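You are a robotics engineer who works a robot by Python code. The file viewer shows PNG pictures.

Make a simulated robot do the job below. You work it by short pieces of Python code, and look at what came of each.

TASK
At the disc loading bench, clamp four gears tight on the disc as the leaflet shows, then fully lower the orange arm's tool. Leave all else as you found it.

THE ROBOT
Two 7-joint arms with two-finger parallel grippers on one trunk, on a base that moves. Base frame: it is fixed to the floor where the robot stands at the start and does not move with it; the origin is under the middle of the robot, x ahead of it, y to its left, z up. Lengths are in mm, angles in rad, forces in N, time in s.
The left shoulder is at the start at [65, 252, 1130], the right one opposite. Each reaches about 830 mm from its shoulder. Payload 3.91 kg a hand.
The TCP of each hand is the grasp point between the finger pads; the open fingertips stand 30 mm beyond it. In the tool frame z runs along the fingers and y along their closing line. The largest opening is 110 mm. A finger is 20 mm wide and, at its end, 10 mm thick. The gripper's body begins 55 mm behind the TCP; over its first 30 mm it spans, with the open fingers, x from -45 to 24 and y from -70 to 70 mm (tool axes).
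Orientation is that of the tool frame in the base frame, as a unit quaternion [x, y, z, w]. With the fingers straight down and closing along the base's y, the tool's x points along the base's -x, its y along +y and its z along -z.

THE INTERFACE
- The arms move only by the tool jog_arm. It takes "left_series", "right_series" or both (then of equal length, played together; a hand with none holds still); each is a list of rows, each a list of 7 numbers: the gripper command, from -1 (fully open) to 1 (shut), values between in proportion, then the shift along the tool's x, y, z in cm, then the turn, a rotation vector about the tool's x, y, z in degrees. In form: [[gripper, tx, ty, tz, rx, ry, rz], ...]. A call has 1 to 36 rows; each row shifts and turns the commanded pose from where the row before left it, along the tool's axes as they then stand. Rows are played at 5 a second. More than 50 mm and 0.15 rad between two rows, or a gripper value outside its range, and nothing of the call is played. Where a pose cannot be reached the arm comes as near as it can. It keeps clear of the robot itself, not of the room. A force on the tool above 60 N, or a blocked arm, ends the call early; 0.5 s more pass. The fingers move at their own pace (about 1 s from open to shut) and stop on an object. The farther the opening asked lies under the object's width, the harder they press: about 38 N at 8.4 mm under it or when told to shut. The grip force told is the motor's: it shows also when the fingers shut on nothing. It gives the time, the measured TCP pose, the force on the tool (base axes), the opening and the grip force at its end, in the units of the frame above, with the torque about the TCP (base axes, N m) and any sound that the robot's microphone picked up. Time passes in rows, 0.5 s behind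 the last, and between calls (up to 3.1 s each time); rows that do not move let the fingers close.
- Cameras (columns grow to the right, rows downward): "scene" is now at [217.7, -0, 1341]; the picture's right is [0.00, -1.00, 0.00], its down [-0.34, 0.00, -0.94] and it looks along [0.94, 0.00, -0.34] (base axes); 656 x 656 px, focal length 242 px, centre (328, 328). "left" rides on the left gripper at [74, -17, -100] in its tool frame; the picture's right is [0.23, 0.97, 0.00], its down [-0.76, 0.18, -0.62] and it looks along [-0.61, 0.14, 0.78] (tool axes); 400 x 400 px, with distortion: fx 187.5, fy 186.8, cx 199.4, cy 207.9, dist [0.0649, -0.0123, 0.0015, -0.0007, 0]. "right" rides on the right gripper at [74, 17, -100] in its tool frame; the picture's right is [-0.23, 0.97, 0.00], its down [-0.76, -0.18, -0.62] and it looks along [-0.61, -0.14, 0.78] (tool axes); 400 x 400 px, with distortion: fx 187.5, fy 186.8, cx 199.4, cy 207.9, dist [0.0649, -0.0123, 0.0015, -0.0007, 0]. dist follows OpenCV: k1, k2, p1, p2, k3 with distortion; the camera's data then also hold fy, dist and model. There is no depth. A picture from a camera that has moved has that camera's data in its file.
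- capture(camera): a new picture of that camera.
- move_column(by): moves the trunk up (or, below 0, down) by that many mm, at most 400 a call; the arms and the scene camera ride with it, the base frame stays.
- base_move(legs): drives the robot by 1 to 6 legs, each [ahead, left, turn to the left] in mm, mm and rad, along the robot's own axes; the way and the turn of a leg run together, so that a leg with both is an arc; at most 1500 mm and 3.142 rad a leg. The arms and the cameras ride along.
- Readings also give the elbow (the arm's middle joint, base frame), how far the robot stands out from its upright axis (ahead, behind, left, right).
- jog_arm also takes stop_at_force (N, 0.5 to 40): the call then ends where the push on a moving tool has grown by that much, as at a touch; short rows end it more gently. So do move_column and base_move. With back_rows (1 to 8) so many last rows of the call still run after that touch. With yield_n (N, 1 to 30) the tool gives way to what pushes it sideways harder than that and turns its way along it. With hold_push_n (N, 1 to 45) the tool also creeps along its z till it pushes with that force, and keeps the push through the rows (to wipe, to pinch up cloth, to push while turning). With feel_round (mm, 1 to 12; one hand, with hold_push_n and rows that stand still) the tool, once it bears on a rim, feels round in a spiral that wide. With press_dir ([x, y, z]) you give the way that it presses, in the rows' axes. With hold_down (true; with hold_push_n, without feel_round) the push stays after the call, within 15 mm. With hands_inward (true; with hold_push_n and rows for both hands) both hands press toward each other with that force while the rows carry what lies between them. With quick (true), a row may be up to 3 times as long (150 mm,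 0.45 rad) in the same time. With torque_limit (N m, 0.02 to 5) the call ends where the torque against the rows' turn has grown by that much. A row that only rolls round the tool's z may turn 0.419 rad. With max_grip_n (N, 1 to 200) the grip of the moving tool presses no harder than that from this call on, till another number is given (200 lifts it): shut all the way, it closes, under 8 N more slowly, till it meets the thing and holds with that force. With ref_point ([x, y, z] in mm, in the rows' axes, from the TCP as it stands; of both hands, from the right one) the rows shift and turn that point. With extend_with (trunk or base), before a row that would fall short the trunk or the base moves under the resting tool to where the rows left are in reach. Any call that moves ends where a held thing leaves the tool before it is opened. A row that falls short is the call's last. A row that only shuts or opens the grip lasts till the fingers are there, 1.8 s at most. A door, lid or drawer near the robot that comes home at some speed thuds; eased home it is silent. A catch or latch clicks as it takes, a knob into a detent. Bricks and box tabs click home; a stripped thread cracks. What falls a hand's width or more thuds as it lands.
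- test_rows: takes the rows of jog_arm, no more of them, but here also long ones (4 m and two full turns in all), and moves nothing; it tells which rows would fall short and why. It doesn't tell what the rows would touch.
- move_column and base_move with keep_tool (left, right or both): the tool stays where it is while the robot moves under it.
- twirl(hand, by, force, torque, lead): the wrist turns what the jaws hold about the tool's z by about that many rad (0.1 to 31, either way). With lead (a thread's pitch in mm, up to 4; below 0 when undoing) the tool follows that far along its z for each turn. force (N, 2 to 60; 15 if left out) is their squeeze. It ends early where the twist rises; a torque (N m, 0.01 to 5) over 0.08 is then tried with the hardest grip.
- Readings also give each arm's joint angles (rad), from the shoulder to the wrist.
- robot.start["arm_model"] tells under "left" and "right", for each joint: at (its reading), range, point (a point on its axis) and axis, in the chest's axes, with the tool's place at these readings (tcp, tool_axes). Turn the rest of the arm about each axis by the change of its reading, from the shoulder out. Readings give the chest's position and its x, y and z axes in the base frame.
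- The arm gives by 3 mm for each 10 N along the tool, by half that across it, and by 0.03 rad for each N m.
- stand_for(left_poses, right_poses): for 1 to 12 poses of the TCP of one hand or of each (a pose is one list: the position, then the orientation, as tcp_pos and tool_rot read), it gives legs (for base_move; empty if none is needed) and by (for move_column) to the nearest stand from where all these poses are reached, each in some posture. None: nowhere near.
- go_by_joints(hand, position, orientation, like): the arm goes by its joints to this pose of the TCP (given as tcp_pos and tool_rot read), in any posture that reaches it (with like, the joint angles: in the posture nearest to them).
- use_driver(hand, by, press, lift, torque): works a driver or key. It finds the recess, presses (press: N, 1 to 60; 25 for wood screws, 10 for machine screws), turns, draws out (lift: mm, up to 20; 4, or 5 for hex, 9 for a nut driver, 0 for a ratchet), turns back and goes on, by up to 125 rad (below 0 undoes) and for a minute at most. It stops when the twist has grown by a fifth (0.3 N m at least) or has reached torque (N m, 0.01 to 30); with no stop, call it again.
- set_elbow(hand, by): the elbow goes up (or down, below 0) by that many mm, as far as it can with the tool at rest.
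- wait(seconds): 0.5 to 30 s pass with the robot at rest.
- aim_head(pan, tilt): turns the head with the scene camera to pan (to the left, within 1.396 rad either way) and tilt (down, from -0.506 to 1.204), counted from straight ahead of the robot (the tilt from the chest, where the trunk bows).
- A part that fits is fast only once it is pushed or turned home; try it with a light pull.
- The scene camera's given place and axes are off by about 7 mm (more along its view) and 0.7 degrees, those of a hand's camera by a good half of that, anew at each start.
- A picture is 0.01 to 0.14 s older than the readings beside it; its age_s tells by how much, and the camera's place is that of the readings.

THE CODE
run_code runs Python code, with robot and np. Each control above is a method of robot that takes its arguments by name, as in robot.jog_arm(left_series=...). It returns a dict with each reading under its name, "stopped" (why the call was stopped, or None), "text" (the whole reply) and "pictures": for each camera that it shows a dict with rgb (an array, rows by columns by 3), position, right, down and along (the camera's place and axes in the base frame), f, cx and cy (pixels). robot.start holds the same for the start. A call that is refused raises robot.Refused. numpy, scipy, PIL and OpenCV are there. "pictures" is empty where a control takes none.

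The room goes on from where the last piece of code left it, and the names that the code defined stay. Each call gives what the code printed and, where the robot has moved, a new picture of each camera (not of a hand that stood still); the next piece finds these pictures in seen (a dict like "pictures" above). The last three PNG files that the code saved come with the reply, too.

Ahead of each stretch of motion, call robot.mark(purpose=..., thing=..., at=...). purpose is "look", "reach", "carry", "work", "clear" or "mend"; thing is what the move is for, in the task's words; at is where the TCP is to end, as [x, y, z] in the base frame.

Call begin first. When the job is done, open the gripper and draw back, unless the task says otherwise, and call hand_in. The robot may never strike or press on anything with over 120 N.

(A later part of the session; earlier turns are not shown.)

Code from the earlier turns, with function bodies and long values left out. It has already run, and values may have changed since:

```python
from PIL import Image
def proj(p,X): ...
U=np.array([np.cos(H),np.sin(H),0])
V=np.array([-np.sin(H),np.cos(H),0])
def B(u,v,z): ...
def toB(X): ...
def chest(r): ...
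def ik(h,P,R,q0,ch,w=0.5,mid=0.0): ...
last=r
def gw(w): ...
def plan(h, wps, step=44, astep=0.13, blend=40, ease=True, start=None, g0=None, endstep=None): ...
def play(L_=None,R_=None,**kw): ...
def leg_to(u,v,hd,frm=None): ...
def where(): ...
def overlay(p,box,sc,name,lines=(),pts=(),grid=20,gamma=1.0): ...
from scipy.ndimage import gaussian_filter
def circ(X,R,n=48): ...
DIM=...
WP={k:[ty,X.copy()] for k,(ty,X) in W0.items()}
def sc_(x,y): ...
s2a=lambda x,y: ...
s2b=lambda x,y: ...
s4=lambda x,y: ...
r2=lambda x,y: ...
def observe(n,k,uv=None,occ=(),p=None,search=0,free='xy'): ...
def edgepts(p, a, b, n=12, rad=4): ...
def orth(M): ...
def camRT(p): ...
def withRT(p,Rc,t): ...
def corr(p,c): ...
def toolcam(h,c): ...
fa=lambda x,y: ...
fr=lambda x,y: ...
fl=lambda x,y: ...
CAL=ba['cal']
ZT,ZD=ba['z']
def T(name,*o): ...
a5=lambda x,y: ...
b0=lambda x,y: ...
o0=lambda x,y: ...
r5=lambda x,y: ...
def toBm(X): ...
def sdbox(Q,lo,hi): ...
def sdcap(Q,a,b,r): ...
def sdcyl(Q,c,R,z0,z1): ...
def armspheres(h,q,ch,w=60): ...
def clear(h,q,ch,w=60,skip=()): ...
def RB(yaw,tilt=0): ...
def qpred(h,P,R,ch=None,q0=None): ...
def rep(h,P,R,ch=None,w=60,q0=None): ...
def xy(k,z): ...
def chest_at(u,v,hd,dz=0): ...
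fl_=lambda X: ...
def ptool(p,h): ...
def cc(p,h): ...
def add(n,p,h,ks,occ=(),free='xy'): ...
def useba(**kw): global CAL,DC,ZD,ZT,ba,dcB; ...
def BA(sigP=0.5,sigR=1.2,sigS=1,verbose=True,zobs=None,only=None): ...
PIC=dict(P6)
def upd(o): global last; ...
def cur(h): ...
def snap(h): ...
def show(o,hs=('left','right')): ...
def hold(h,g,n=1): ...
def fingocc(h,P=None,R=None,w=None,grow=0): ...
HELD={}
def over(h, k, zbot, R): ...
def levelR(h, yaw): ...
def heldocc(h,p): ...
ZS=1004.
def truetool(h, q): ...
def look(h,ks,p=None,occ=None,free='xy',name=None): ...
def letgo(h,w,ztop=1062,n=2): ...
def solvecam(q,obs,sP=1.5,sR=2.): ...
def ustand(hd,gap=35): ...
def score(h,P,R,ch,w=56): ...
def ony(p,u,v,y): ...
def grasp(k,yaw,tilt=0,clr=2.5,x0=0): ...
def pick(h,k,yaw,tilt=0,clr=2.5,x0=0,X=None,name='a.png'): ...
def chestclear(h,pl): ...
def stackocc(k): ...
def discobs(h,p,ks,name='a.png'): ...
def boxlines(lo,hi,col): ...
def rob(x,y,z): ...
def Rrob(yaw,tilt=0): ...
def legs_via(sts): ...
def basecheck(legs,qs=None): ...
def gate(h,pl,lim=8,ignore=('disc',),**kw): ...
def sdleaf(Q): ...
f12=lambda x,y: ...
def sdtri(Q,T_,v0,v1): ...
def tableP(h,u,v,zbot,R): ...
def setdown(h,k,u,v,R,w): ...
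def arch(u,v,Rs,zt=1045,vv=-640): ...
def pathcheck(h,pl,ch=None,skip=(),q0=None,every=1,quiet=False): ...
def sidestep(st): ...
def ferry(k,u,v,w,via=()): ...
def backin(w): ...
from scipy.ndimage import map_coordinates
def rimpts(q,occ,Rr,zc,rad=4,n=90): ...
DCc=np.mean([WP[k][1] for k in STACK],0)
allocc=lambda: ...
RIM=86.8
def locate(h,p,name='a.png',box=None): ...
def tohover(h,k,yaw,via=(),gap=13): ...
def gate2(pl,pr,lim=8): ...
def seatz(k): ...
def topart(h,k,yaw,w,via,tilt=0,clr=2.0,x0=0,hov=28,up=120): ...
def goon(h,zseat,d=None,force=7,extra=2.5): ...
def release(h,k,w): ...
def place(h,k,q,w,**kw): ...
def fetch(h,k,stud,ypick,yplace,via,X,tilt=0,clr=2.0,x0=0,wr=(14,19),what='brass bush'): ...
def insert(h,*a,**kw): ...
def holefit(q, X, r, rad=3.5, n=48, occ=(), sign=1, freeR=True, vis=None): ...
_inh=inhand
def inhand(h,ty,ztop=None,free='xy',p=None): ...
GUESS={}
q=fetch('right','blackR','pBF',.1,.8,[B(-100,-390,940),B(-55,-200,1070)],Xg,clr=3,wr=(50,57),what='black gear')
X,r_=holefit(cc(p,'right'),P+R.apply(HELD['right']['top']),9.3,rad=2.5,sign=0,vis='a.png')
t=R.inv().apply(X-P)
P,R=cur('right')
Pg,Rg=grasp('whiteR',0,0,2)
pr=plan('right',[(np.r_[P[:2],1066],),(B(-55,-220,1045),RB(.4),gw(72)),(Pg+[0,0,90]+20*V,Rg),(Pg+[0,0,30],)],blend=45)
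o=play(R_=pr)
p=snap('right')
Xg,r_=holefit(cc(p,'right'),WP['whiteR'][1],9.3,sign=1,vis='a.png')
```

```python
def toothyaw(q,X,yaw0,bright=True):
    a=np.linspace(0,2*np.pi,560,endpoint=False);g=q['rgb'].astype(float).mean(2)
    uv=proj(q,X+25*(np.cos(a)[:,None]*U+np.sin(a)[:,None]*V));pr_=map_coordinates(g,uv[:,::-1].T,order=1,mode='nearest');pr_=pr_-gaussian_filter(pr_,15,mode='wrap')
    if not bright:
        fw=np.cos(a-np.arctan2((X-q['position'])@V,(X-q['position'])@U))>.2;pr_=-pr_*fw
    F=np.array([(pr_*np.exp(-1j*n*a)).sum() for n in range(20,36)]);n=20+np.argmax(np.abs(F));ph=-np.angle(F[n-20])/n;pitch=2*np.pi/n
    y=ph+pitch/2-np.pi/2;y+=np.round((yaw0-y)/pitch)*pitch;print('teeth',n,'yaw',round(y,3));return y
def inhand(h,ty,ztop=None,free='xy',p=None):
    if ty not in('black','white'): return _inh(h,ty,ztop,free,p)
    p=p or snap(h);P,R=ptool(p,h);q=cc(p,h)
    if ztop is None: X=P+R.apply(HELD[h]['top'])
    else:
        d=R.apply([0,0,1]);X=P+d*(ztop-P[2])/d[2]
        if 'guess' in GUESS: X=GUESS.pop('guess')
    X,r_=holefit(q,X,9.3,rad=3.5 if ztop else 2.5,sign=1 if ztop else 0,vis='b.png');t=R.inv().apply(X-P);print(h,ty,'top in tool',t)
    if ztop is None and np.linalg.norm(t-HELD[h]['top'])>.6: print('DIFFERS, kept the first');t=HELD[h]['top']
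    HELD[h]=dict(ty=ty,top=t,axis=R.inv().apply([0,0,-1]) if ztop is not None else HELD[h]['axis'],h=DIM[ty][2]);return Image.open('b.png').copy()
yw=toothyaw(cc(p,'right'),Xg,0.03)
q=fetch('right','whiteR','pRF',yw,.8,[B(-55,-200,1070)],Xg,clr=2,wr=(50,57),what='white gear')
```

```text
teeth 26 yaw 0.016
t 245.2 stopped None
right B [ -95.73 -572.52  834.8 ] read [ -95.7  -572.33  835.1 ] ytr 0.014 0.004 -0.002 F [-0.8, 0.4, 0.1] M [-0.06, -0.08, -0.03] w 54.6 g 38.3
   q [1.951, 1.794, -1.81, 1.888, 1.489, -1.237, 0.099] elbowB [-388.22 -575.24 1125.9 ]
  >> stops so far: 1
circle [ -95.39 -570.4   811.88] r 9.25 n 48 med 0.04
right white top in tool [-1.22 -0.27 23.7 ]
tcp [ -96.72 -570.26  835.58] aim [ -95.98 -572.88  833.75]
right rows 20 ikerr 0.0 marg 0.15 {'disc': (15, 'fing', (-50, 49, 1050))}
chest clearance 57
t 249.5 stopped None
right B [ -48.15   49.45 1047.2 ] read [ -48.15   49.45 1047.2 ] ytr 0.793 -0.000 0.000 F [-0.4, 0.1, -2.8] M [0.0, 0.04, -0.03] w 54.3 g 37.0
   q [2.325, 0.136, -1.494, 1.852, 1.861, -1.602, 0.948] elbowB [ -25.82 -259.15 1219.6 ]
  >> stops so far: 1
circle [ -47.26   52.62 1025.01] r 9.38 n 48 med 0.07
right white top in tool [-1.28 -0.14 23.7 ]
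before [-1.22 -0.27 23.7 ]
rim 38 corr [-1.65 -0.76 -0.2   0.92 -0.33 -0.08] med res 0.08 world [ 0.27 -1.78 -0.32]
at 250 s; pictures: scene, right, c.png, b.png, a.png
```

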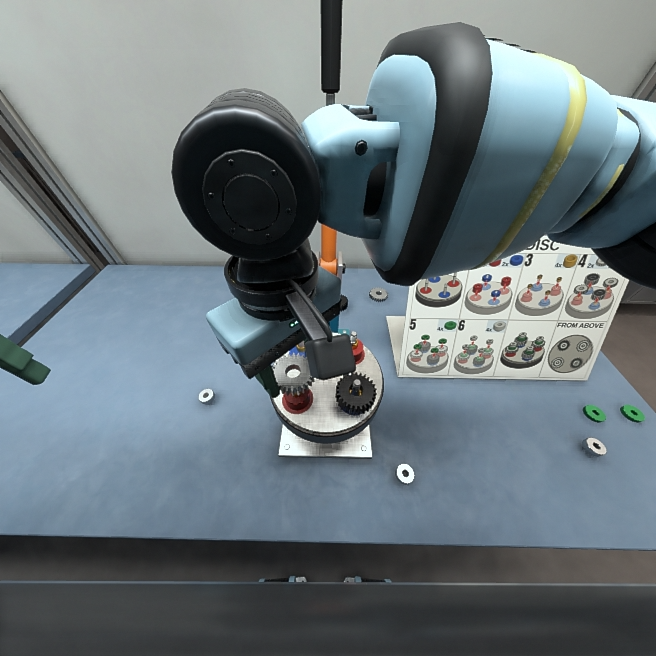

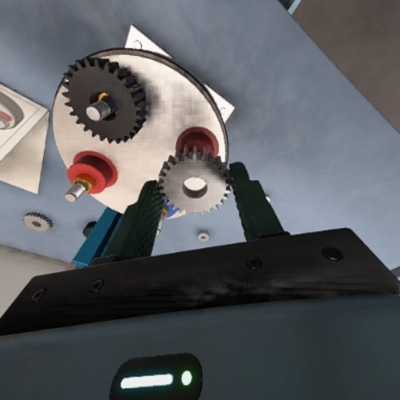

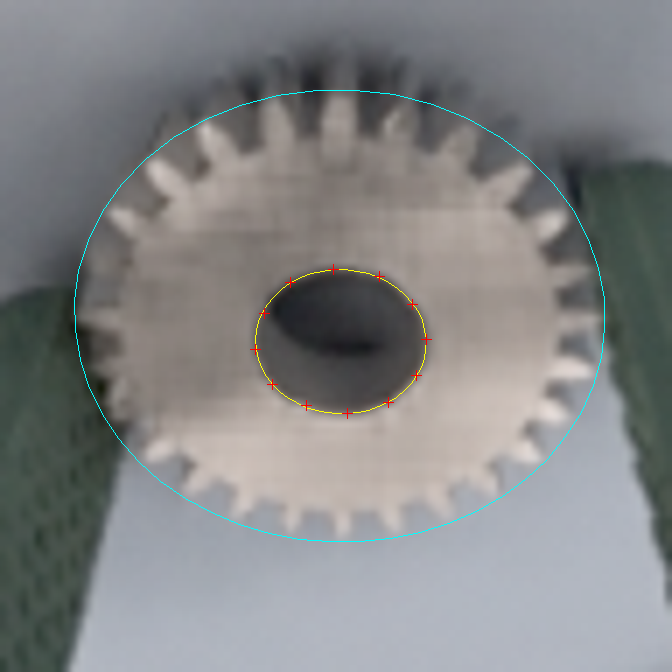

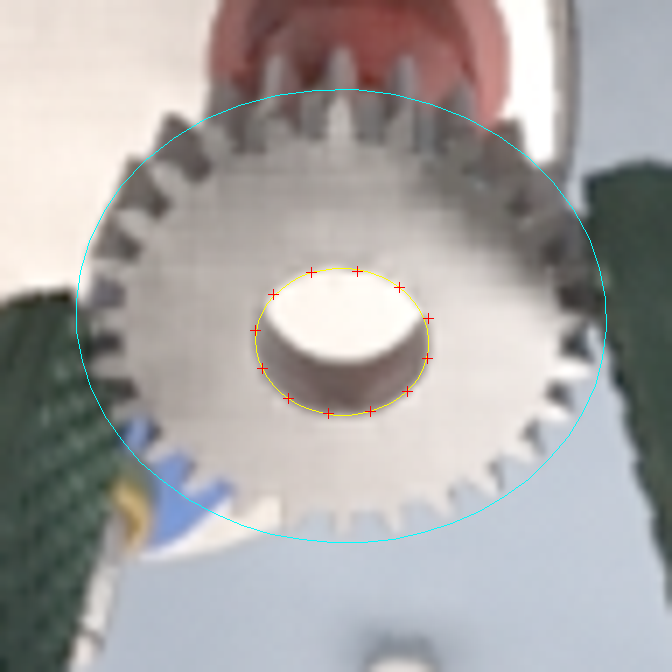

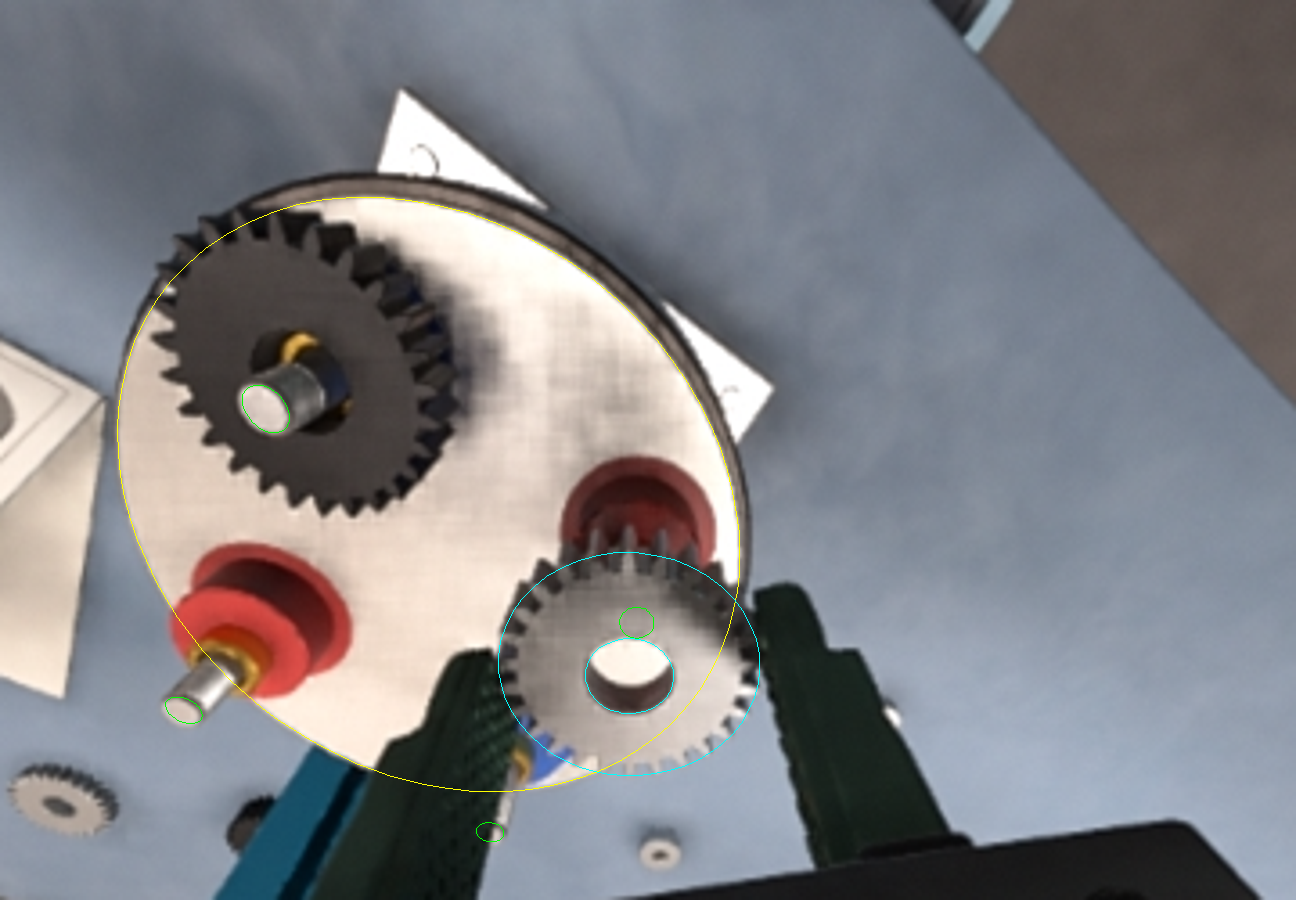

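```python
def adjdepth(h,dz):
    c=toolcam(h,CAL[h])['position'];t=HELD[h]['top'];d=t-c;HELD[h]['top']=t+d*dz/(d@HELD[h]['axis']);print('top',HELD[h]['top'])
adjdepth('right',-.7)
o,zb=insert('right','pRF',seatz('pRF'),q,force=6)
```

```text
top [-0.85 -0.02 23.  ]
shift [-2.13  0.15 -7.33] turn [7.29 0.52 0.  ]
t 252.1 stopped stopped in row 9 (right hand): the force on the tool changed by as much as was asked; the commanded pose now lies on the row's line, as far along as the tool got
right B [ -50.5   49.3 1006.8] read [ -50.5   49.3 1006.8] ytr 0.801 0.006 0.008 F [1.6, 0.4, -1.6] M [0.01, -0.05, 0.02] w 54.3 g 37.4
   q [2.257, 0.14, -1.545, 1.899, 1.777, -1.548, 0.967] elbowB [ -20.67 -257.91 1193.6 ]
  >> stops so far: 1
  >> stopped in row 9 (right hand): the force on the tool changed by as much as was asked; the commanded pose now lies on the row's line, as far along as the tool got
bottom at [-49.88  50.11 973.81] seat 972.021499940974
at 252 s; pictures: scene, right
```

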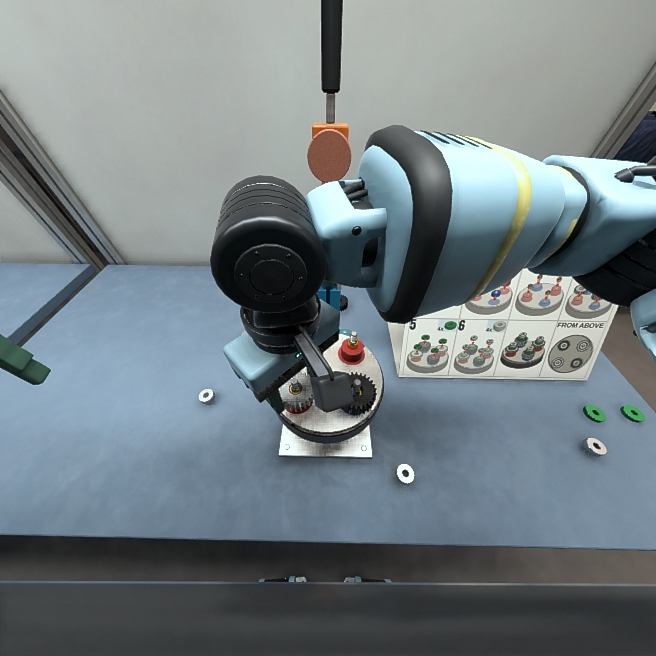

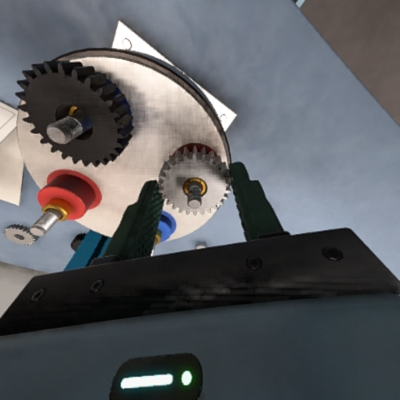

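```python
release('right','pRF',66)
P,R=cur('right')
pr=plan('right',[(np.r_[P[:2],1066],),(B(-60,-280,1080),RB(.3),gw(52))],blend=35)
gate('right',pr);o=play(R_=pr);show(o,['right'])
print(last['chest position'])
for st in((-367,100,-.65),(-367,60,-.65)):
    ch=chest_at(*st,dz=-5);print(st)
    for k,opts in(('white2',((-1.5,.3),(-1.3,.35),(-1.3,.45),(-1.0,.4))),('black2',((-1.5,.15),(-1.5,.25),(-1.75,.25)))):
        for yw,tl in opts: print(yw,tl,end=' ');rep('left',*grasp(k,yw,tl,2,2),ch,74,q0=np.array([1.95,.6,-1.7,1,1.4,-1.2,0]))
```

```text
right rows 12 ikerr 0.0 marg 0.17 {'disc': (-11, 'fing', (-50, 49, 1024))}
t 255.9 stopped None
right B [ -61.05 -278.81 1079.4 ] read [ -61.05 -278.81 1079.4 ] ytr 0.296 0.003 -0.003 F [-0.3, 0.0, 0.0] M [0.0, 0.0, 0.01] w 52.5 g 0.1
   q [2.354, 1.183, -1.388, 2.293, 1.97, -1.833, 0.888] elbowB [-198.48 -541.01 1179.7 ]
  >> stops so far: 1
[274.7, -325.6, 1135.7]
(-367, 100, -0.65)
-1.5 0.3 left [ 349.27 -134.65  835.37] err 0.0 [ 1.75  0.39 -1.22  0.72  1.38 -1.27 -0.58] marg 0.69 elbow [ 143.15  153.24 1042.7 ] {'wall': (66, 'hand'), 'leaf': (31, 'fing'), 'column': (-10, 'fore'), 'orange': (13, 'fore'), 'disc': (69, 'up')}
-1.3 0.35 left [ 347.8  -133.62  835.36] err 0.0 [ 1.72  0.46 -1.22  0.88  1.31 -1.2  -0.29] marg 0.81 elbow [ 148.39  177.64 1034.48] {'wall': (67, 'hand'), 'leaf': (32, 'fing'), 'column': (0, 'fore'), 'orange': (18, 'fore')}
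-1.3 0.45 left [ 347.14 -131.24  835.11] err 0.0 [ 1.67  0.53 -1.18  1.    1.31 -1.11 -0.27] marg 0.90 elbow [ 150.89  202.64 1024.2 ] {'leaf': (32, 'fing'), 'column': (4, 'fore'), 'orange': (29, 'fore')}
-1.0 0.4 left [ 345.21 -133.44  835.28] err 0.0 [ 1.7   0.51 -1.25  1.04  1.18 -1.14  0.15] marg 0.86 elbow [ 151.28  195.65 1029.84] {'leaf': (38, 'fing'), 'column': (-11, 'fore'), 'orange': (12, 'fore')}
-1.5 0.15 left [307.23 -16.39 834.91] err 0.0 [ 1.76  0.79 -1.41  1.34  1.43 -1.33 -0.32] marg 0.67 elbow [ 164.11  284.28 1057.5 ] {'column': (27, 'fore'), 'orange': (48, 'fore')}
-1.5 0.25 left [307.05 -13.8  835.29] err 0.0 [ 1.69  0.85 -1.33  1.39  1.43 -1.26 -0.34] marg 0.74 elbow [ 159.74  304.69 1047.48] {'column': (39, 'fore'), 'orange': (62, 'fore')}
-1.75 0.25 left [308.17 -13.87 835.29] err 0.0 [ 1.71  0.83 -1.34  1.33  1.5  -1.29 -0.64] marg 0.71 elbow [ 160.96  297.39 1048.79] {'column': (44, 'fore'), 'orange': (67, 'fore')}
(-367, 60, -0.65)
-1.5 0.3 left [ 349.27 -134.65  835.37] err 0.0 [ 1.73  0.54 -1.25  0.93  1.41 -1.26 -0.53] marg 0.75 elbow [ 155.87  163.99 1040.28] {'wall': (66, 'hand'), 'leaf': (31, 'fing'), 'column': (0, 'fore'), 'orange': (23, 'fore')}
-1.3 0.35 left [ 347.8  -133.62  835.36] err 0.0 [ 1.69  0.6  -1.23  1.06  1.33 -1.2  -0.25] marg 0.81 elbow [ 156.61  183.61 1032.54] {'wall': (67, 'hand'), 'leaf': (32, 'fing'), 'column': (4, 'fore'), 'orange': (22, 'fore')}
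-1.3 0.45 left [ 347.14 -131.24  835.11] err 0.0 [ 1.64  0.65 -1.19  1.14  1.33 -1.11 -0.25] marg 0.90 elbow [ 155.67  205.89 1023.49] {'leaf': (32, 'fing'), 'column': (6, 'fore'), 'orange': (32, 'fore')}
-1.0 0.4 left [ 345.21 -133.44  835.28] err 0.0 [ 1.66  0.64 -1.23  1.2   1.18 -1.15  0.17] marg 0.85 elbow [ 156.34  198.7  1026.96] {'leaf': (38, 'fing'), 'column': (-8, 'fore'), 'orange': (15, 'fore')}
-1.5 0.15 left [307.23 -16.39 834.91] err 0.0 [ 1.74  0.9  -1.4   1.43  1.44 -1.33 -0.34] marg 0.68 elbow [ 159.65  281.66 1059.44] {'column': (26, 'fore'), 'orange': (47, 'fore')}
-1.5 0.25 left [307.05 -13.8  835.29] err 0.0 [ 1.66  0.95 -1.31  1.48  1.44 -1.26 -0.36] marg 0.75 elbow [ 153.35  300.91 1050.21] {'column': (37, 'fore'), 'orange': (60, 'fore')}
-1.75 0.25 left [308.17 -13.87 835.29] err 0.0 [ 1.69  0.94 -1.34  1.42  1.53 -1.28 -0.66] marg 0.73 elbow [ 156.    293.75 1054.19] {'column': (42, 'fore'), 'orange': (65, 'fore')}
at 256 s; pictures: scene, right
```

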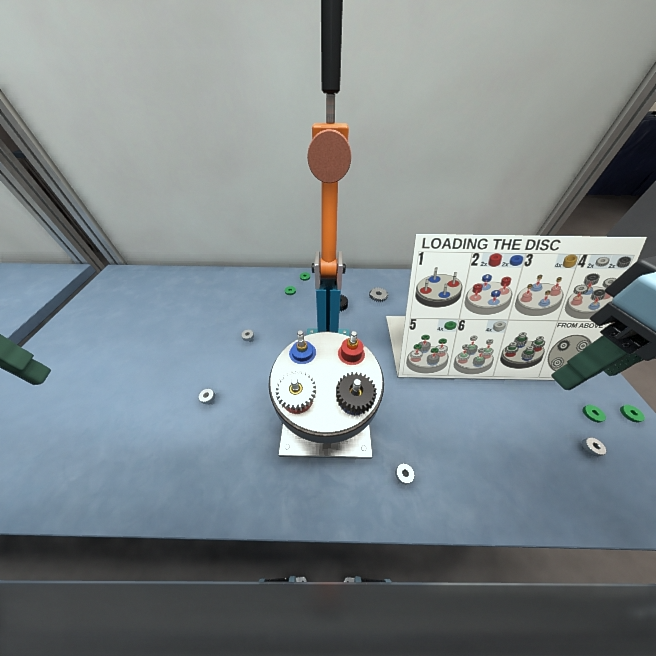

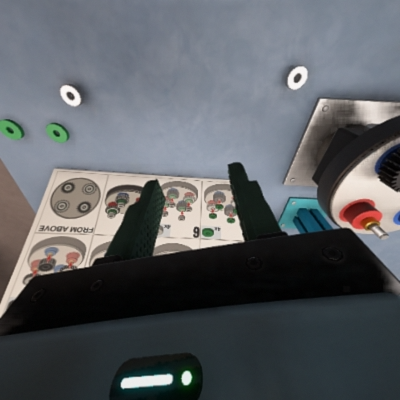

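```python
def both(h,P,R,ch,w,q0):
    m={};es=0
    for w_,mid in((0.01,1.),(1.,.1)):
        q,e=ik(h,P,R,q0,ch,w_,mid);es=max(es,e)
        for k,v in clear(h,q,ch,w).items(): m[k]=min(m.get(k,99),v[0])
    return m,es,q
for st in((-367,100,-.65),(-367,40,-.65),(-390,60,-.85),(-390,0,-.85)):
    ch=chest_at(*st,dz=-5);print(st)
    for yw in(-1.6,-1.85):
        for tl in(.4,.5,.62):
            m,e,q=both('left',*grasp('white2',yw,tl,1.5,4),ch,74,np.array([1.9,.6,-1.6,.9,1.5,-1.1,-.6]));print('  ',yw,tl,m,round(e,1),q[3].round(2))
```

```text
(-367, 100, -0.65)
   -1.6 0.4 {'wall': 65, 'leaf': 31, 'column': 4, 'orange': 28} 0.0 0.76
   -1.6 0.5 {'wall': 64, 'leaf': 31, 'column': 16, 'orange': 41} 0.0 0.84
   -1.6 0.62 {'wall': 64, 'leaf': 32, 'column': 25, 'orange': 56} 0.0 0.9
   -1.85 0.4 {'wall': 53, 'leaf': 36, 'column': -7, 'orange': 15, 'disc': 54} 0.0 0.5
   -1.85 0.5 {'wall': 50, 'leaf': 36, 'column': 6, 'orange': 32, 'disc': 62} 0.0 0.55
   -1.85 0.62 {'wall': 46, 'leaf': 37, 'column': 19, 'orange': 49, 'disc': 68} 0.0 0.59
(-367, 40, -0.65)
   -1.6 0.4 {'wall': 65, 'leaf': 31, 'column': 13, 'orange': 34, 'disc': 67} 0.0 1.02
   -1.6 0.5 {'wall': 64, 'leaf': 31, 'column': 20, 'orange': 45} 0.0 1.07
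   -1.6 0.62 {'wall': 64, 'leaf': 32, 'column': 27, 'orange': 59} 0.0 1.1
   -1.85 0.4 {'wall': 53, 'leaf': 36, 'column': 10, 'orange': 34, 'disc': 58} 0.0 0.86
   -1.85 0.5 {'wall': 50, 'leaf': 36, 'column': 19, 'orange': 47, 'disc': 59} 0.0 0.87
   -1.85 0.62 {'wall': 46, 'leaf': 37, 'column': 29, 'orange': 60, 'disc': 60} 0.0 0.87
(-390, 60, -0.85)
   -1.6 0.4 {'wall': 65, 'leaf': 31, 'column': 20, 'orange': 36, 'disc': 68} 0.0 1.12
   -1.6 0.5 {'wall': 64, 'leaf': 31, 'column': 25, 'orange': 46} 0.0 1.16
   -1.6 0.62 {'wall': 64, 'leaf': 32, 'column': 33, 'orange': 60} 0.0 1.19
   -1.85 0.4 {'wall': 53, 'leaf': 36, 'column': 19, 'orange': 39, 'disc': 60} 0.0 0.98
   -1.85 0.5 {'wall': 50, 'leaf': 36, 'column': 28, 'orange': 52, 'disc': 62} 0.0 0.99
   -1.85 0.62 {'wall': 46, 'leaf': 37, 'column': 38, 'orange': 66, 'disc': 63} 0.0 0.98
(-390, 0, -0.85)
   -1.6 0.4 {'wall': 65, 'leaf': 31, 'column': 16, 'orange': 32, 'disc': 52} 0.0 1.27
   -1.6 0.5 {'wall': 64, 'leaf': 31, 'column': 22, 'orange': 41, 'disc': 55} 0.0 1.29
   -1.6 0.62 {'wall': 64, 'leaf': 32, 'column': 29, 'orange': 52, 'disc': 58} 0.0 1.3
   -1.85 0.4 {'wall': 53, 'leaf': 36, 'column': 17, 'orange': 35, 'disc': 46} 0.0 1.14
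   -1.85 0.5 {'wall': 50, 'leaf': 36, 'column': 25, 'orange': 47, 'disc': 47} 0.0 1.14
   -1.85 0.62 {'wall': 46, 'leaf': 37, 'column': 35, 'orange': 60, 'disc': 48} 0.0 1.11
at 256 s; pictures: none, as the robot has not moved
```

```python
SE1=(-395,60,-.85);TW=.52
pl=plan('left',[(B(235,205,975),RB(-1.1,.35),gw(72))])
gate('left',pl,lim=25)
ch=chest_at(*SE1,dz=-5);print(both('left',B(235,205,975),RB(-1.1,.35),ch,72,np.array([2,1.4,-1.6,1.8,1.5,-1.4,0])))
lg=[leg_to(*SE1)[0]];print(lg)
robot.mark(purpose='reach',thing='far white gear',at=fl_(grasp('white2',-1.7,TW,1.5,4)[0]))
o=play(L_=pl);show(o,['left'])
o=upd(robot.base_move(legs=lg,keep_tool='left'));show(o);print(where());STAND=5
print(clear('left',last['left_joint angles'],chest(last),72))
```

```text
left rows 13 ikerr 0.0 marg 0.19 {}
({}, np.float64(0.0043827054591590335), array([ 2.13,  2.05, -1.53,  2.07,  1.67, -1.35, -0.24]))
[[-4.687113287087077, 56.81915951167852, -0.858]]
t 259.0 stopped None
left B [234.42 203.35 975.5 ] read [234.42 203.35 975.5 ] ytr -1.098 0.344 -0.005 F [0.5, -0.9, 0.1] M [-0.01, 0.02, 0.01] w 72.1 g 0.1
   q [2.049, 0.581, -1.501, 1.232, 1.707, -1.332, -0.471] elbowB [ -57.35  418.87 1132.2 ]
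  >> stops so far: 1
t 266.2 stopped None
left B [234.42 203.35 975.5 ] read [234.67 203.01 975.7 ] ytr -1.098 0.344 -0.005 F [0.0, -0.1, -1.2] M [0.0, 0.0, -0.03] w 72.1 g 0.1
   q [2.136, 2.051, -1.545, 2.072, 1.667, -1.34, -0.239] elbowB [ -15.77  474.48 1122.  ]
right B [-382.92 -394.3  1078.5 ] read [-382.92 -394.3  1078.5 ] ytr -0.563 0.004 -0.001 F [1.0, 0.2, -0.1] M [0.04, -0.02, 0.03] w 52.5 g 0.0
   q [2.367, 1.187, -1.415, 2.295, 1.965, -1.819, 0.883] elbowB [-670.04 -459.83 1179.2 ]
  >> stops so far: 1
[-393.     56.97   -0.85]
{}
at 266 s; pictures: scene, right, left
```

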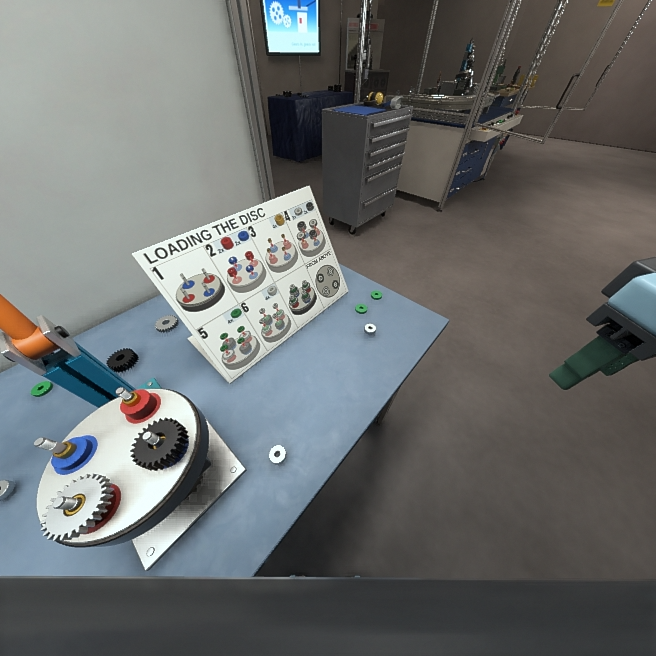

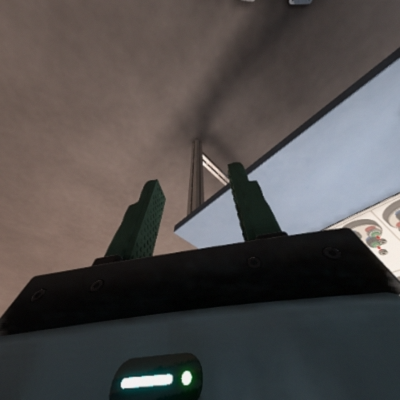

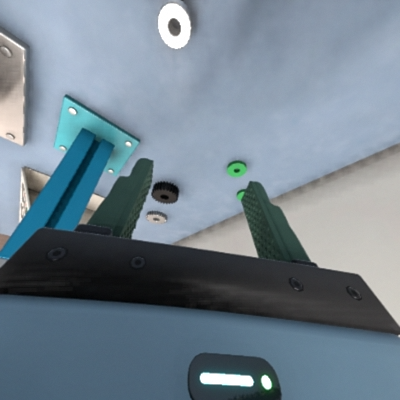

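```python
snap('left');Pg,Rg=grasp('white2',-1.72,TW,1.5,4)
pl=plan('left',[(B(352,90,895),RB(-1.6,TW)),(B(354,-80,878),Rg),(Pg+[0,0,28],)],blend=45,step=38)
gate('left',pl,lim=18)
o=play(L_=pl);show(o,['left']);print(clear('left',last['left_joint angles'],chest(last),72))
p=snap('left');Xg,r_=holefit(cc(p,'left'),WP['white2'][1],9.3,sign=1,vis='a.png');print(toB(WP['white2'][1]))
yw=toothyaw(cc(p,'left'),Xg,-1.72)
print(both('left',*grasp('white2',yw,TW,1.5,4),chest(last),72,np.array(last['left_joint angles'])))
```

```text
left rows 14 ikerr 0.0 marg 0.48 {'wall': (54, 'hand', (353, -84, 875)), 'orange': (37, 'fore', (351, -124, 864)), 'column': (31, 'fore', (351, -131, 862)), 'leaf': (47, 'fing', (351, -131, 862))}
t 269.5 stopped None
left B [ 349.83 -133.17  860.5 ] read [ 349.83 -133.17  860.5 ] ytr -1.714 0.521 -0.005 F [0.1, 0.3, -0.3] M [0.0, 0.01, 0.0] w 72.1 g 0.0
   q [1.977, 0.963, -1.82, 1.084, 2.121, -0.937, -0.956] elbowB [ 170.53  186.81 1108.6 ]
  >> stops so far: 1
{'wall': (58, 'hand'), 'leaf': (45, 'fing'), 'column': (31, 'fore'), 'orange': (35, 'fore')}
circle [ 349.77 -141.19  811.88] r 9.20 n 48 med 0.05
[ 349.68 -140.4   811.88]
teeth 26 yaw -1.794
({'wall': 52, 'leaf': 35, 'column': 24, 'orange': 43, 'disc': 64}, np.float64(0.003717743863876474), array([ 1.9 ,  0.91, -1.78,  0.97,  2.17, -0.96, -1.12]))
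at 269 s; pictures: scene, left, a.png
```

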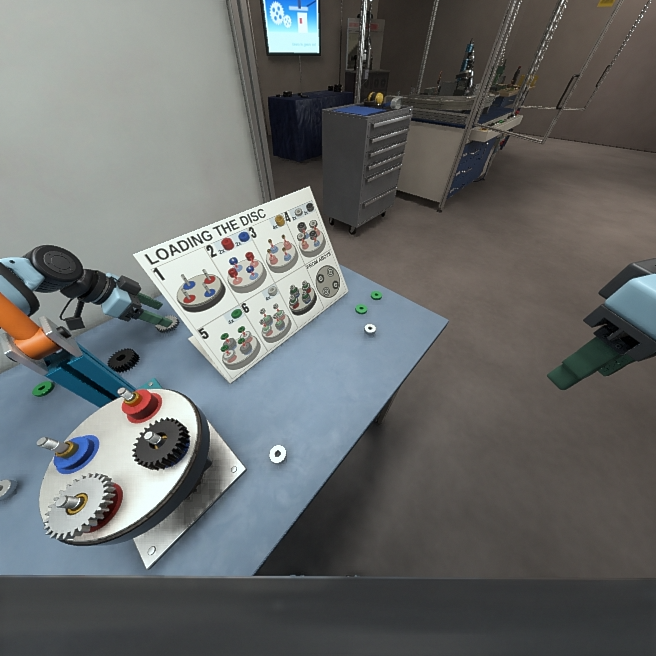

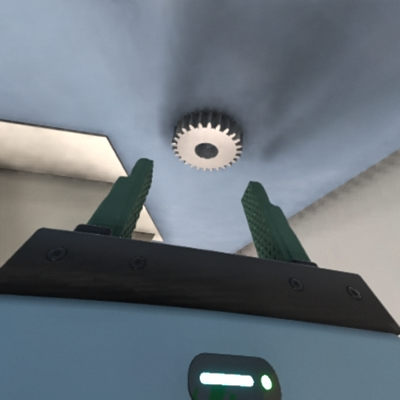

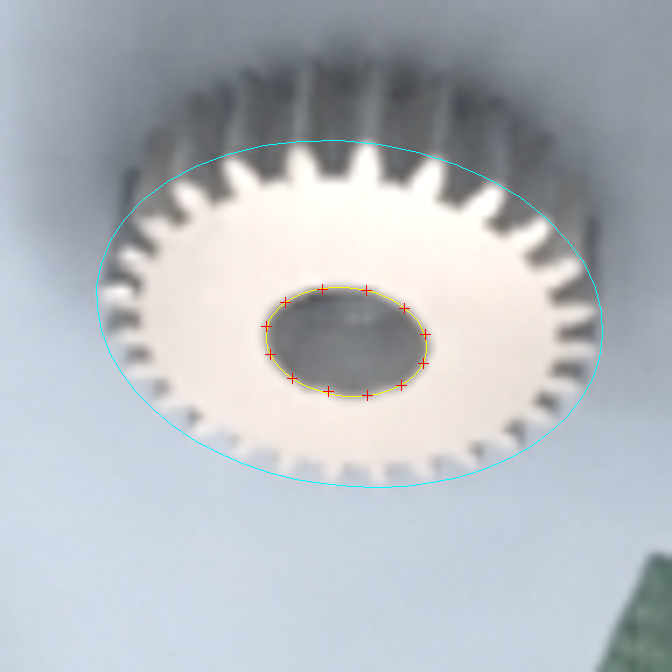

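```python
GUESS['guess']=Xg.copy();zh=cur('left')[0][2];zhr=last['left_tcp_pos'][2]
o=pick('left','white2',yw,TW,1.5,4,Xg);print('hover z pic/read',zh,zhr)
```

```text
t 272.0 stopped None
left B [ 353.08 -131.04  834.5 ] read [ 352.98 -131.02  834.5 ] ytr -1.796 0.524 0.003 F [0.3, 0.8, 0.3] M [-0.04, 0.05, 0.03] w 54.6 g 37.5
   q [1.888, 0.918, -1.766, 0.976, 2.168, -0.963, -1.124] elbowB [ 167.4   170.09 1089.2 ]
  >> stops so far: 1
circle [ 351.58 -141.13  811.88] r 9.14 n 48 med 0.10
left white top in tool [ 1.69 -0.01 24.82]
tcp [ 353.94 -130.4   834.2 ] aim [ 351.86 -131.98  834.25]
hover z pic/read 863.2262647313463 860.5
at 272 s; pictures: scene, left, b.png, a.png
```

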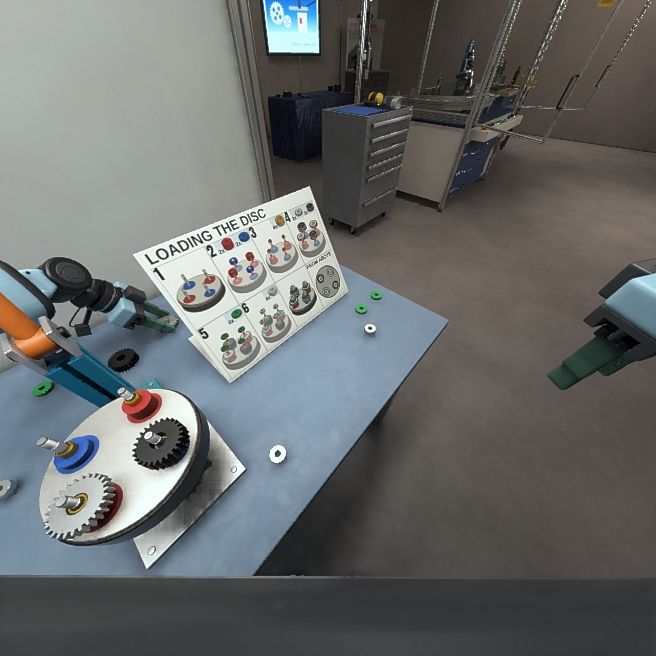

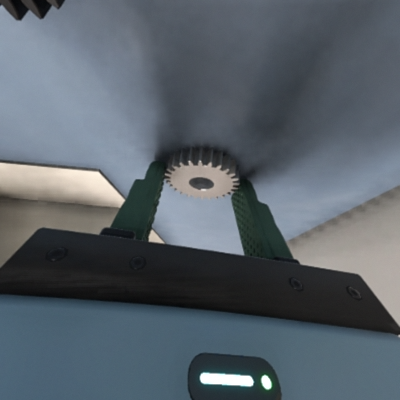

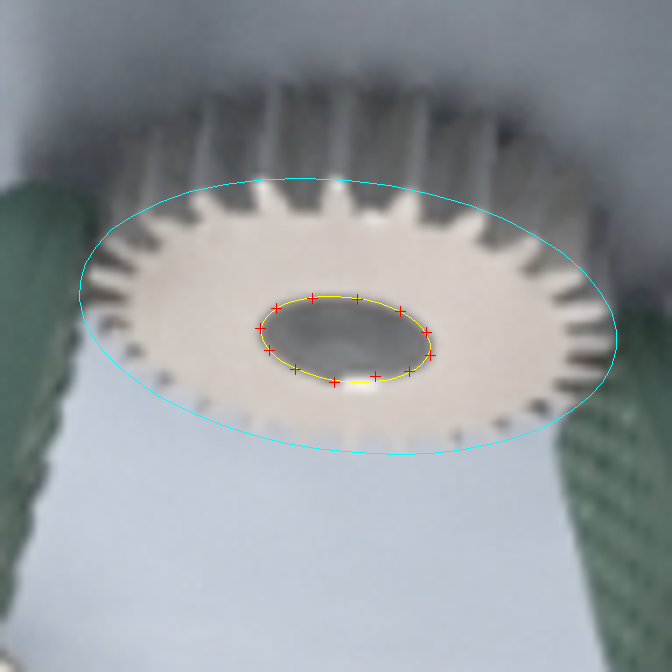

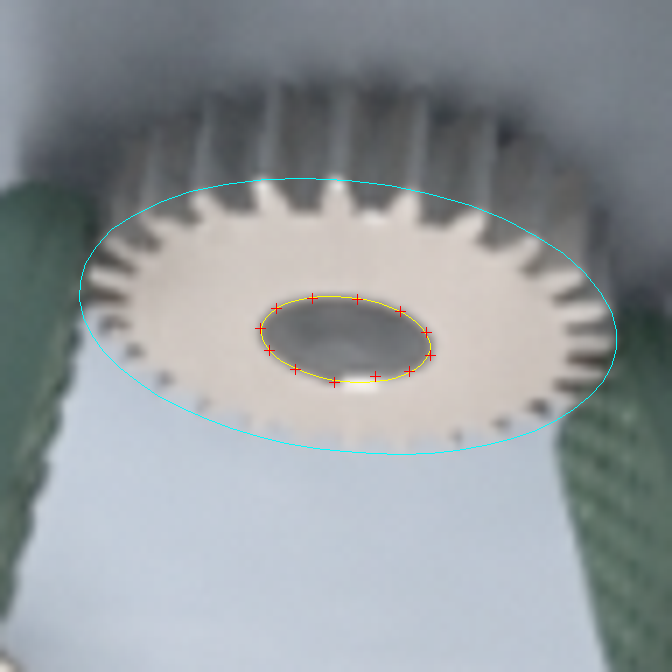

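```python
P,R=cur('left')
pl=plan('left',[(P+[0,0,44],),(B(352,-70,885),),(B(345,50,905),levelR('left',-1.6))],blend=35,step=38)
gate('left',pl,lim=18)
robot.mark(purpose='carry',thing='white gear to the rear red stud',at=fl_(xy('pRB',1000)))
o=play(L_=pl);show(o,['left'])
SE2=(-372,128,-.65);lg=[leg_to(*SE2)[0]];w=basecheck(lg);assert min(w.values())>20
o=upd(robot.base_move(legs=lg));show(o);print(where());STAND=6
p=snap('left');inhand('left','white',p=p)
for yw_ in(-1.4,-1.6,-1.75):
    Rl_=levelR('left',yw_)
    for zb in(ZS+13,972): rep('left',over('left','pRB',zb,Rl_),Rl_,q0=np.array([2.2,.8,-1.5,2.3,1.7,-1.1,.3]))
    chestclear('left',[(over('left','pRB',ZS+13,Rl_),Rl_,1)])
```

```text
left rows 9 ikerr 0.0 marg 0.71 {'wall': (50, 'hand', (353, -130, 849)), 'leaf': (57, 'fing', (353, -130, 849)), 'column': (30, 'fore', (353, -130, 849)), 'orange': (31, 'fore', (353, -125, 872))}
t 274.2 stopped None
left B [343.3   47.83 903.5 ] read [343.3   47.83 903.5 ] ytr -1.599 0.520 0.004 F [0.9, 0.4, -1.6] M [0.07, -0.04, -0.01] w 54.6 g 37.5
   q [2.075, 1.482, -1.78, 1.478, 1.998, -1.026, -0.906] elbowB [ 123.51  348.15 1123.5 ]
  >> stops so far: 1
base path {'leftwall': 61, 'leg': 462, 'top': 30}
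t 276.0 stopped None
left B [351.84 270.26 904.  ] read [351.84 270.26 904.  ] ytr -1.395 0.523 0.004 F [0.2, -0.3, -1.3] M [0.03, 0.01, 0.01] w 54.6 g 38.0
   q [2.075, 1.48, -1.78, 1.478, 1.998, -1.028, -0.906] elbowB [  75.48  518.14 1123.  ]
right B [-268.61 -311.15 1079.  ] read [-268.61 -311.15 1079.  ] ytr -0.358 0.002 0.000 F [-0.6, -0.6, -0.2] M [0.0, -0.01, 0.03] w 52.5 g 0.0
   q [2.37, 1.187, -1.414, 2.295, 1.967, -1.822, 0.883] elbowB [-538.48 -433.19 1183.  ]
  >> stops so far: 1
[-369.88  127.61   -0.64]
circle [353.99 260.99 883.23] r 8.89 n 48 med 0.18
left white top in tool [ 1.91 -0.09 24.69]
left [  29.86  -20.7  1049.32] err 0.0 [ 2.12  0.87 -1.32  2.37  1.45 -1.37  0.77] marg 0.15 elbow [ 157.93  338.7  1152.2 ] {'column': (49, 'hand'), 'orange': (41, 'hand'), 'disc': (16, 'fing')}
left [  29.86  -20.7  1004.32] err 0.0 [ 2.01  0.89 -1.37  2.4   1.31 -1.32  0.78] marg 0.11 elbow [ 158.19  342.18 1125.73] {'column': (32, 'hand'), 'orange': (56, 'hand'), 'disc': (-29, 'fing')}
chest clearance 86
left [  32.    -20.55 1049.32] err 0.0 [ 2.06  0.9  -1.27  2.32  1.54 -1.33  0.49] marg 0.19 elbow [ 156.99  348.36 1140.54] {'column': (40, 'hand'), 'orange': (36, 'hand'), 'disc': (16, 'fing')}
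left [  32.    -20.55 1004.32] err 0.0 [ 1.95  0.92 -1.32  2.36  1.41 -1.27  0.5 ] marg 0.16 elbow [ 155.99  353.32 1115.23] {'column': (25, 'hand'), 'orange': (43, 'hand'), 'disc': (-29, 'fing')}
chest clearance 96
left [  33.6   -20.72 1049.32] err 0.0 [ 2.03  0.91 -1.24  2.28  1.62 -1.31  0.29] marg 0.23 elbow [ 156.53  351.81 1134.19] {'column': (35, 'hand'), 'orange': (35, 'hand'), 'disc': (16, 'fing')}
left [  33.6   -20.72 1004.32] err 0.0 [ 1.92  0.93 -1.29  2.31  1.49 -1.25  0.28] marg 0.20 elbow [ 154.89  357.5  1109.81] {'column': (18, 'hand'), 'orange': (35, 'hand'), 'disc': (-29, 'fing')}
chest clearance 106
at 276 s; pictures: scene, right, left, b.png
```

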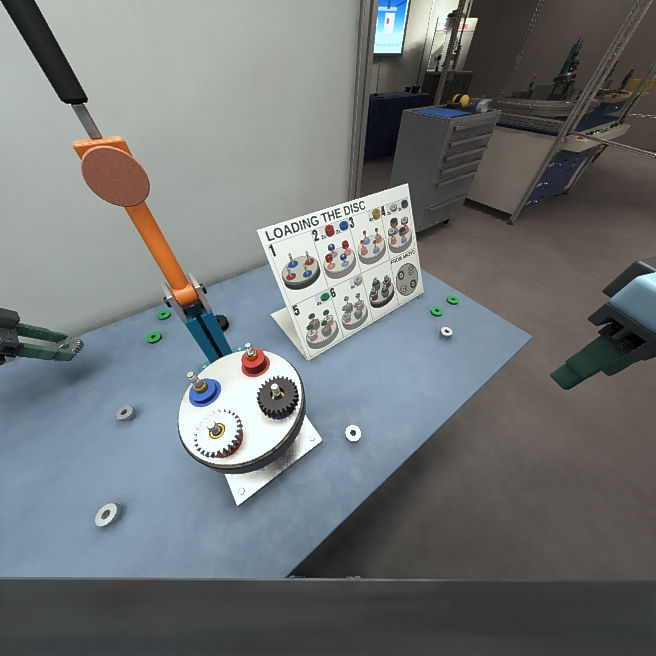

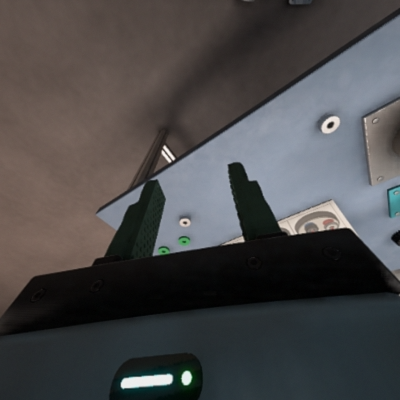

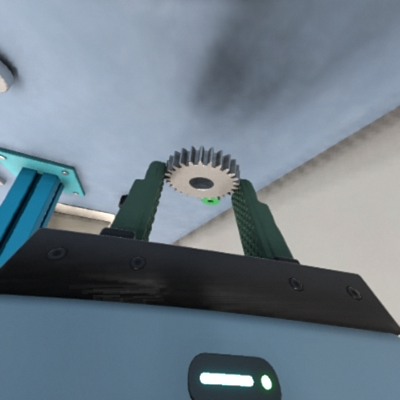

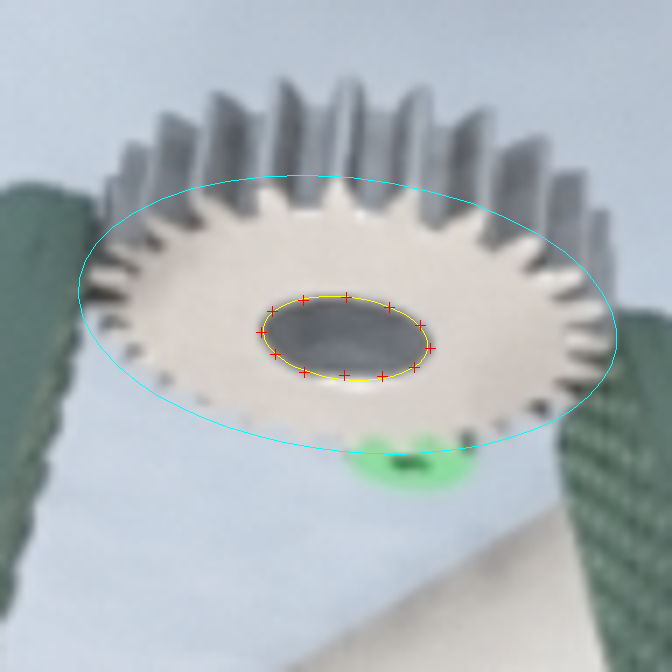

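```python
Rl_=levelR('left',-1.45);Ph=over('left','pRB',ZS+12,Rl_)
pl=plan('left',[(B(170,200,1040),levelR('left',-1.75)),(B(55,90,1075),),(Ph+[0,0,20],Rl_),(Ph,)],blend=40)
gate('left',pl,lim=20);assert chestclear('left',pl)>15
o=play(L_=pl);show(o,['left'])
p=snap('left');inhand('left','white',p=p);q=locate('left',p)
ps=snap('scene');Pt,Rt=truetool('left',q);Xh=Pt+Rt.apply(HELD['left']['top']);print('gear top',toB(Xh),'stud',toB(xy('pRB',0)))
overlay(cc(ps,'scene'),(170,280,330,440),6,'c.png',[(circ(Xh,9.3),'red'),(circ(Xh,27.3),'red'),(circ(np.r_[DCc[:2],ZD],RIM),'lime')])
```

```text
left rows 15 ikerr 0.0 marg 0.11 {'column': (45, 'hand', (30, -20, 1048)), 'disc': (15, 'fing', (30, -20, 1048)), 'orange': (27, 'hand', (38, 17, 1070))}
chest clearance 66
t 279.7 stopped None
left B [  30.98  -21.17 1047.2 ] read [  30.98  -21.17 1047.2 ] ytr -1.451 0.524 0.003 F [0.4, -0.5, -2.0] M [0.03, -0.01, 0.0] w 54.6 g 37.8
   q [2.337, 0.894, -1.585, 2.361, 1.508, -1.187, 0.728] elbowB [ 152.23  348.77 1197.9 ]
  >> stops so far: 1
circle [  31.34  -30.62 1025.59] r 8.99 n 48 med 0.12
left white top in tool [ 1.76  0.07 24.78]
rim 26 corr [-0.56  0.53 -0.15  0.64  0.18  0.38] med res 0.16 world [-0.45 -0.21  0.6 ]
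gear top [  30.9   -30.78 1026.11] stud [ 31.67 -31.29   0.  ]
at 280 s; pictures: scene, left, b.png, a.png, c.png
```

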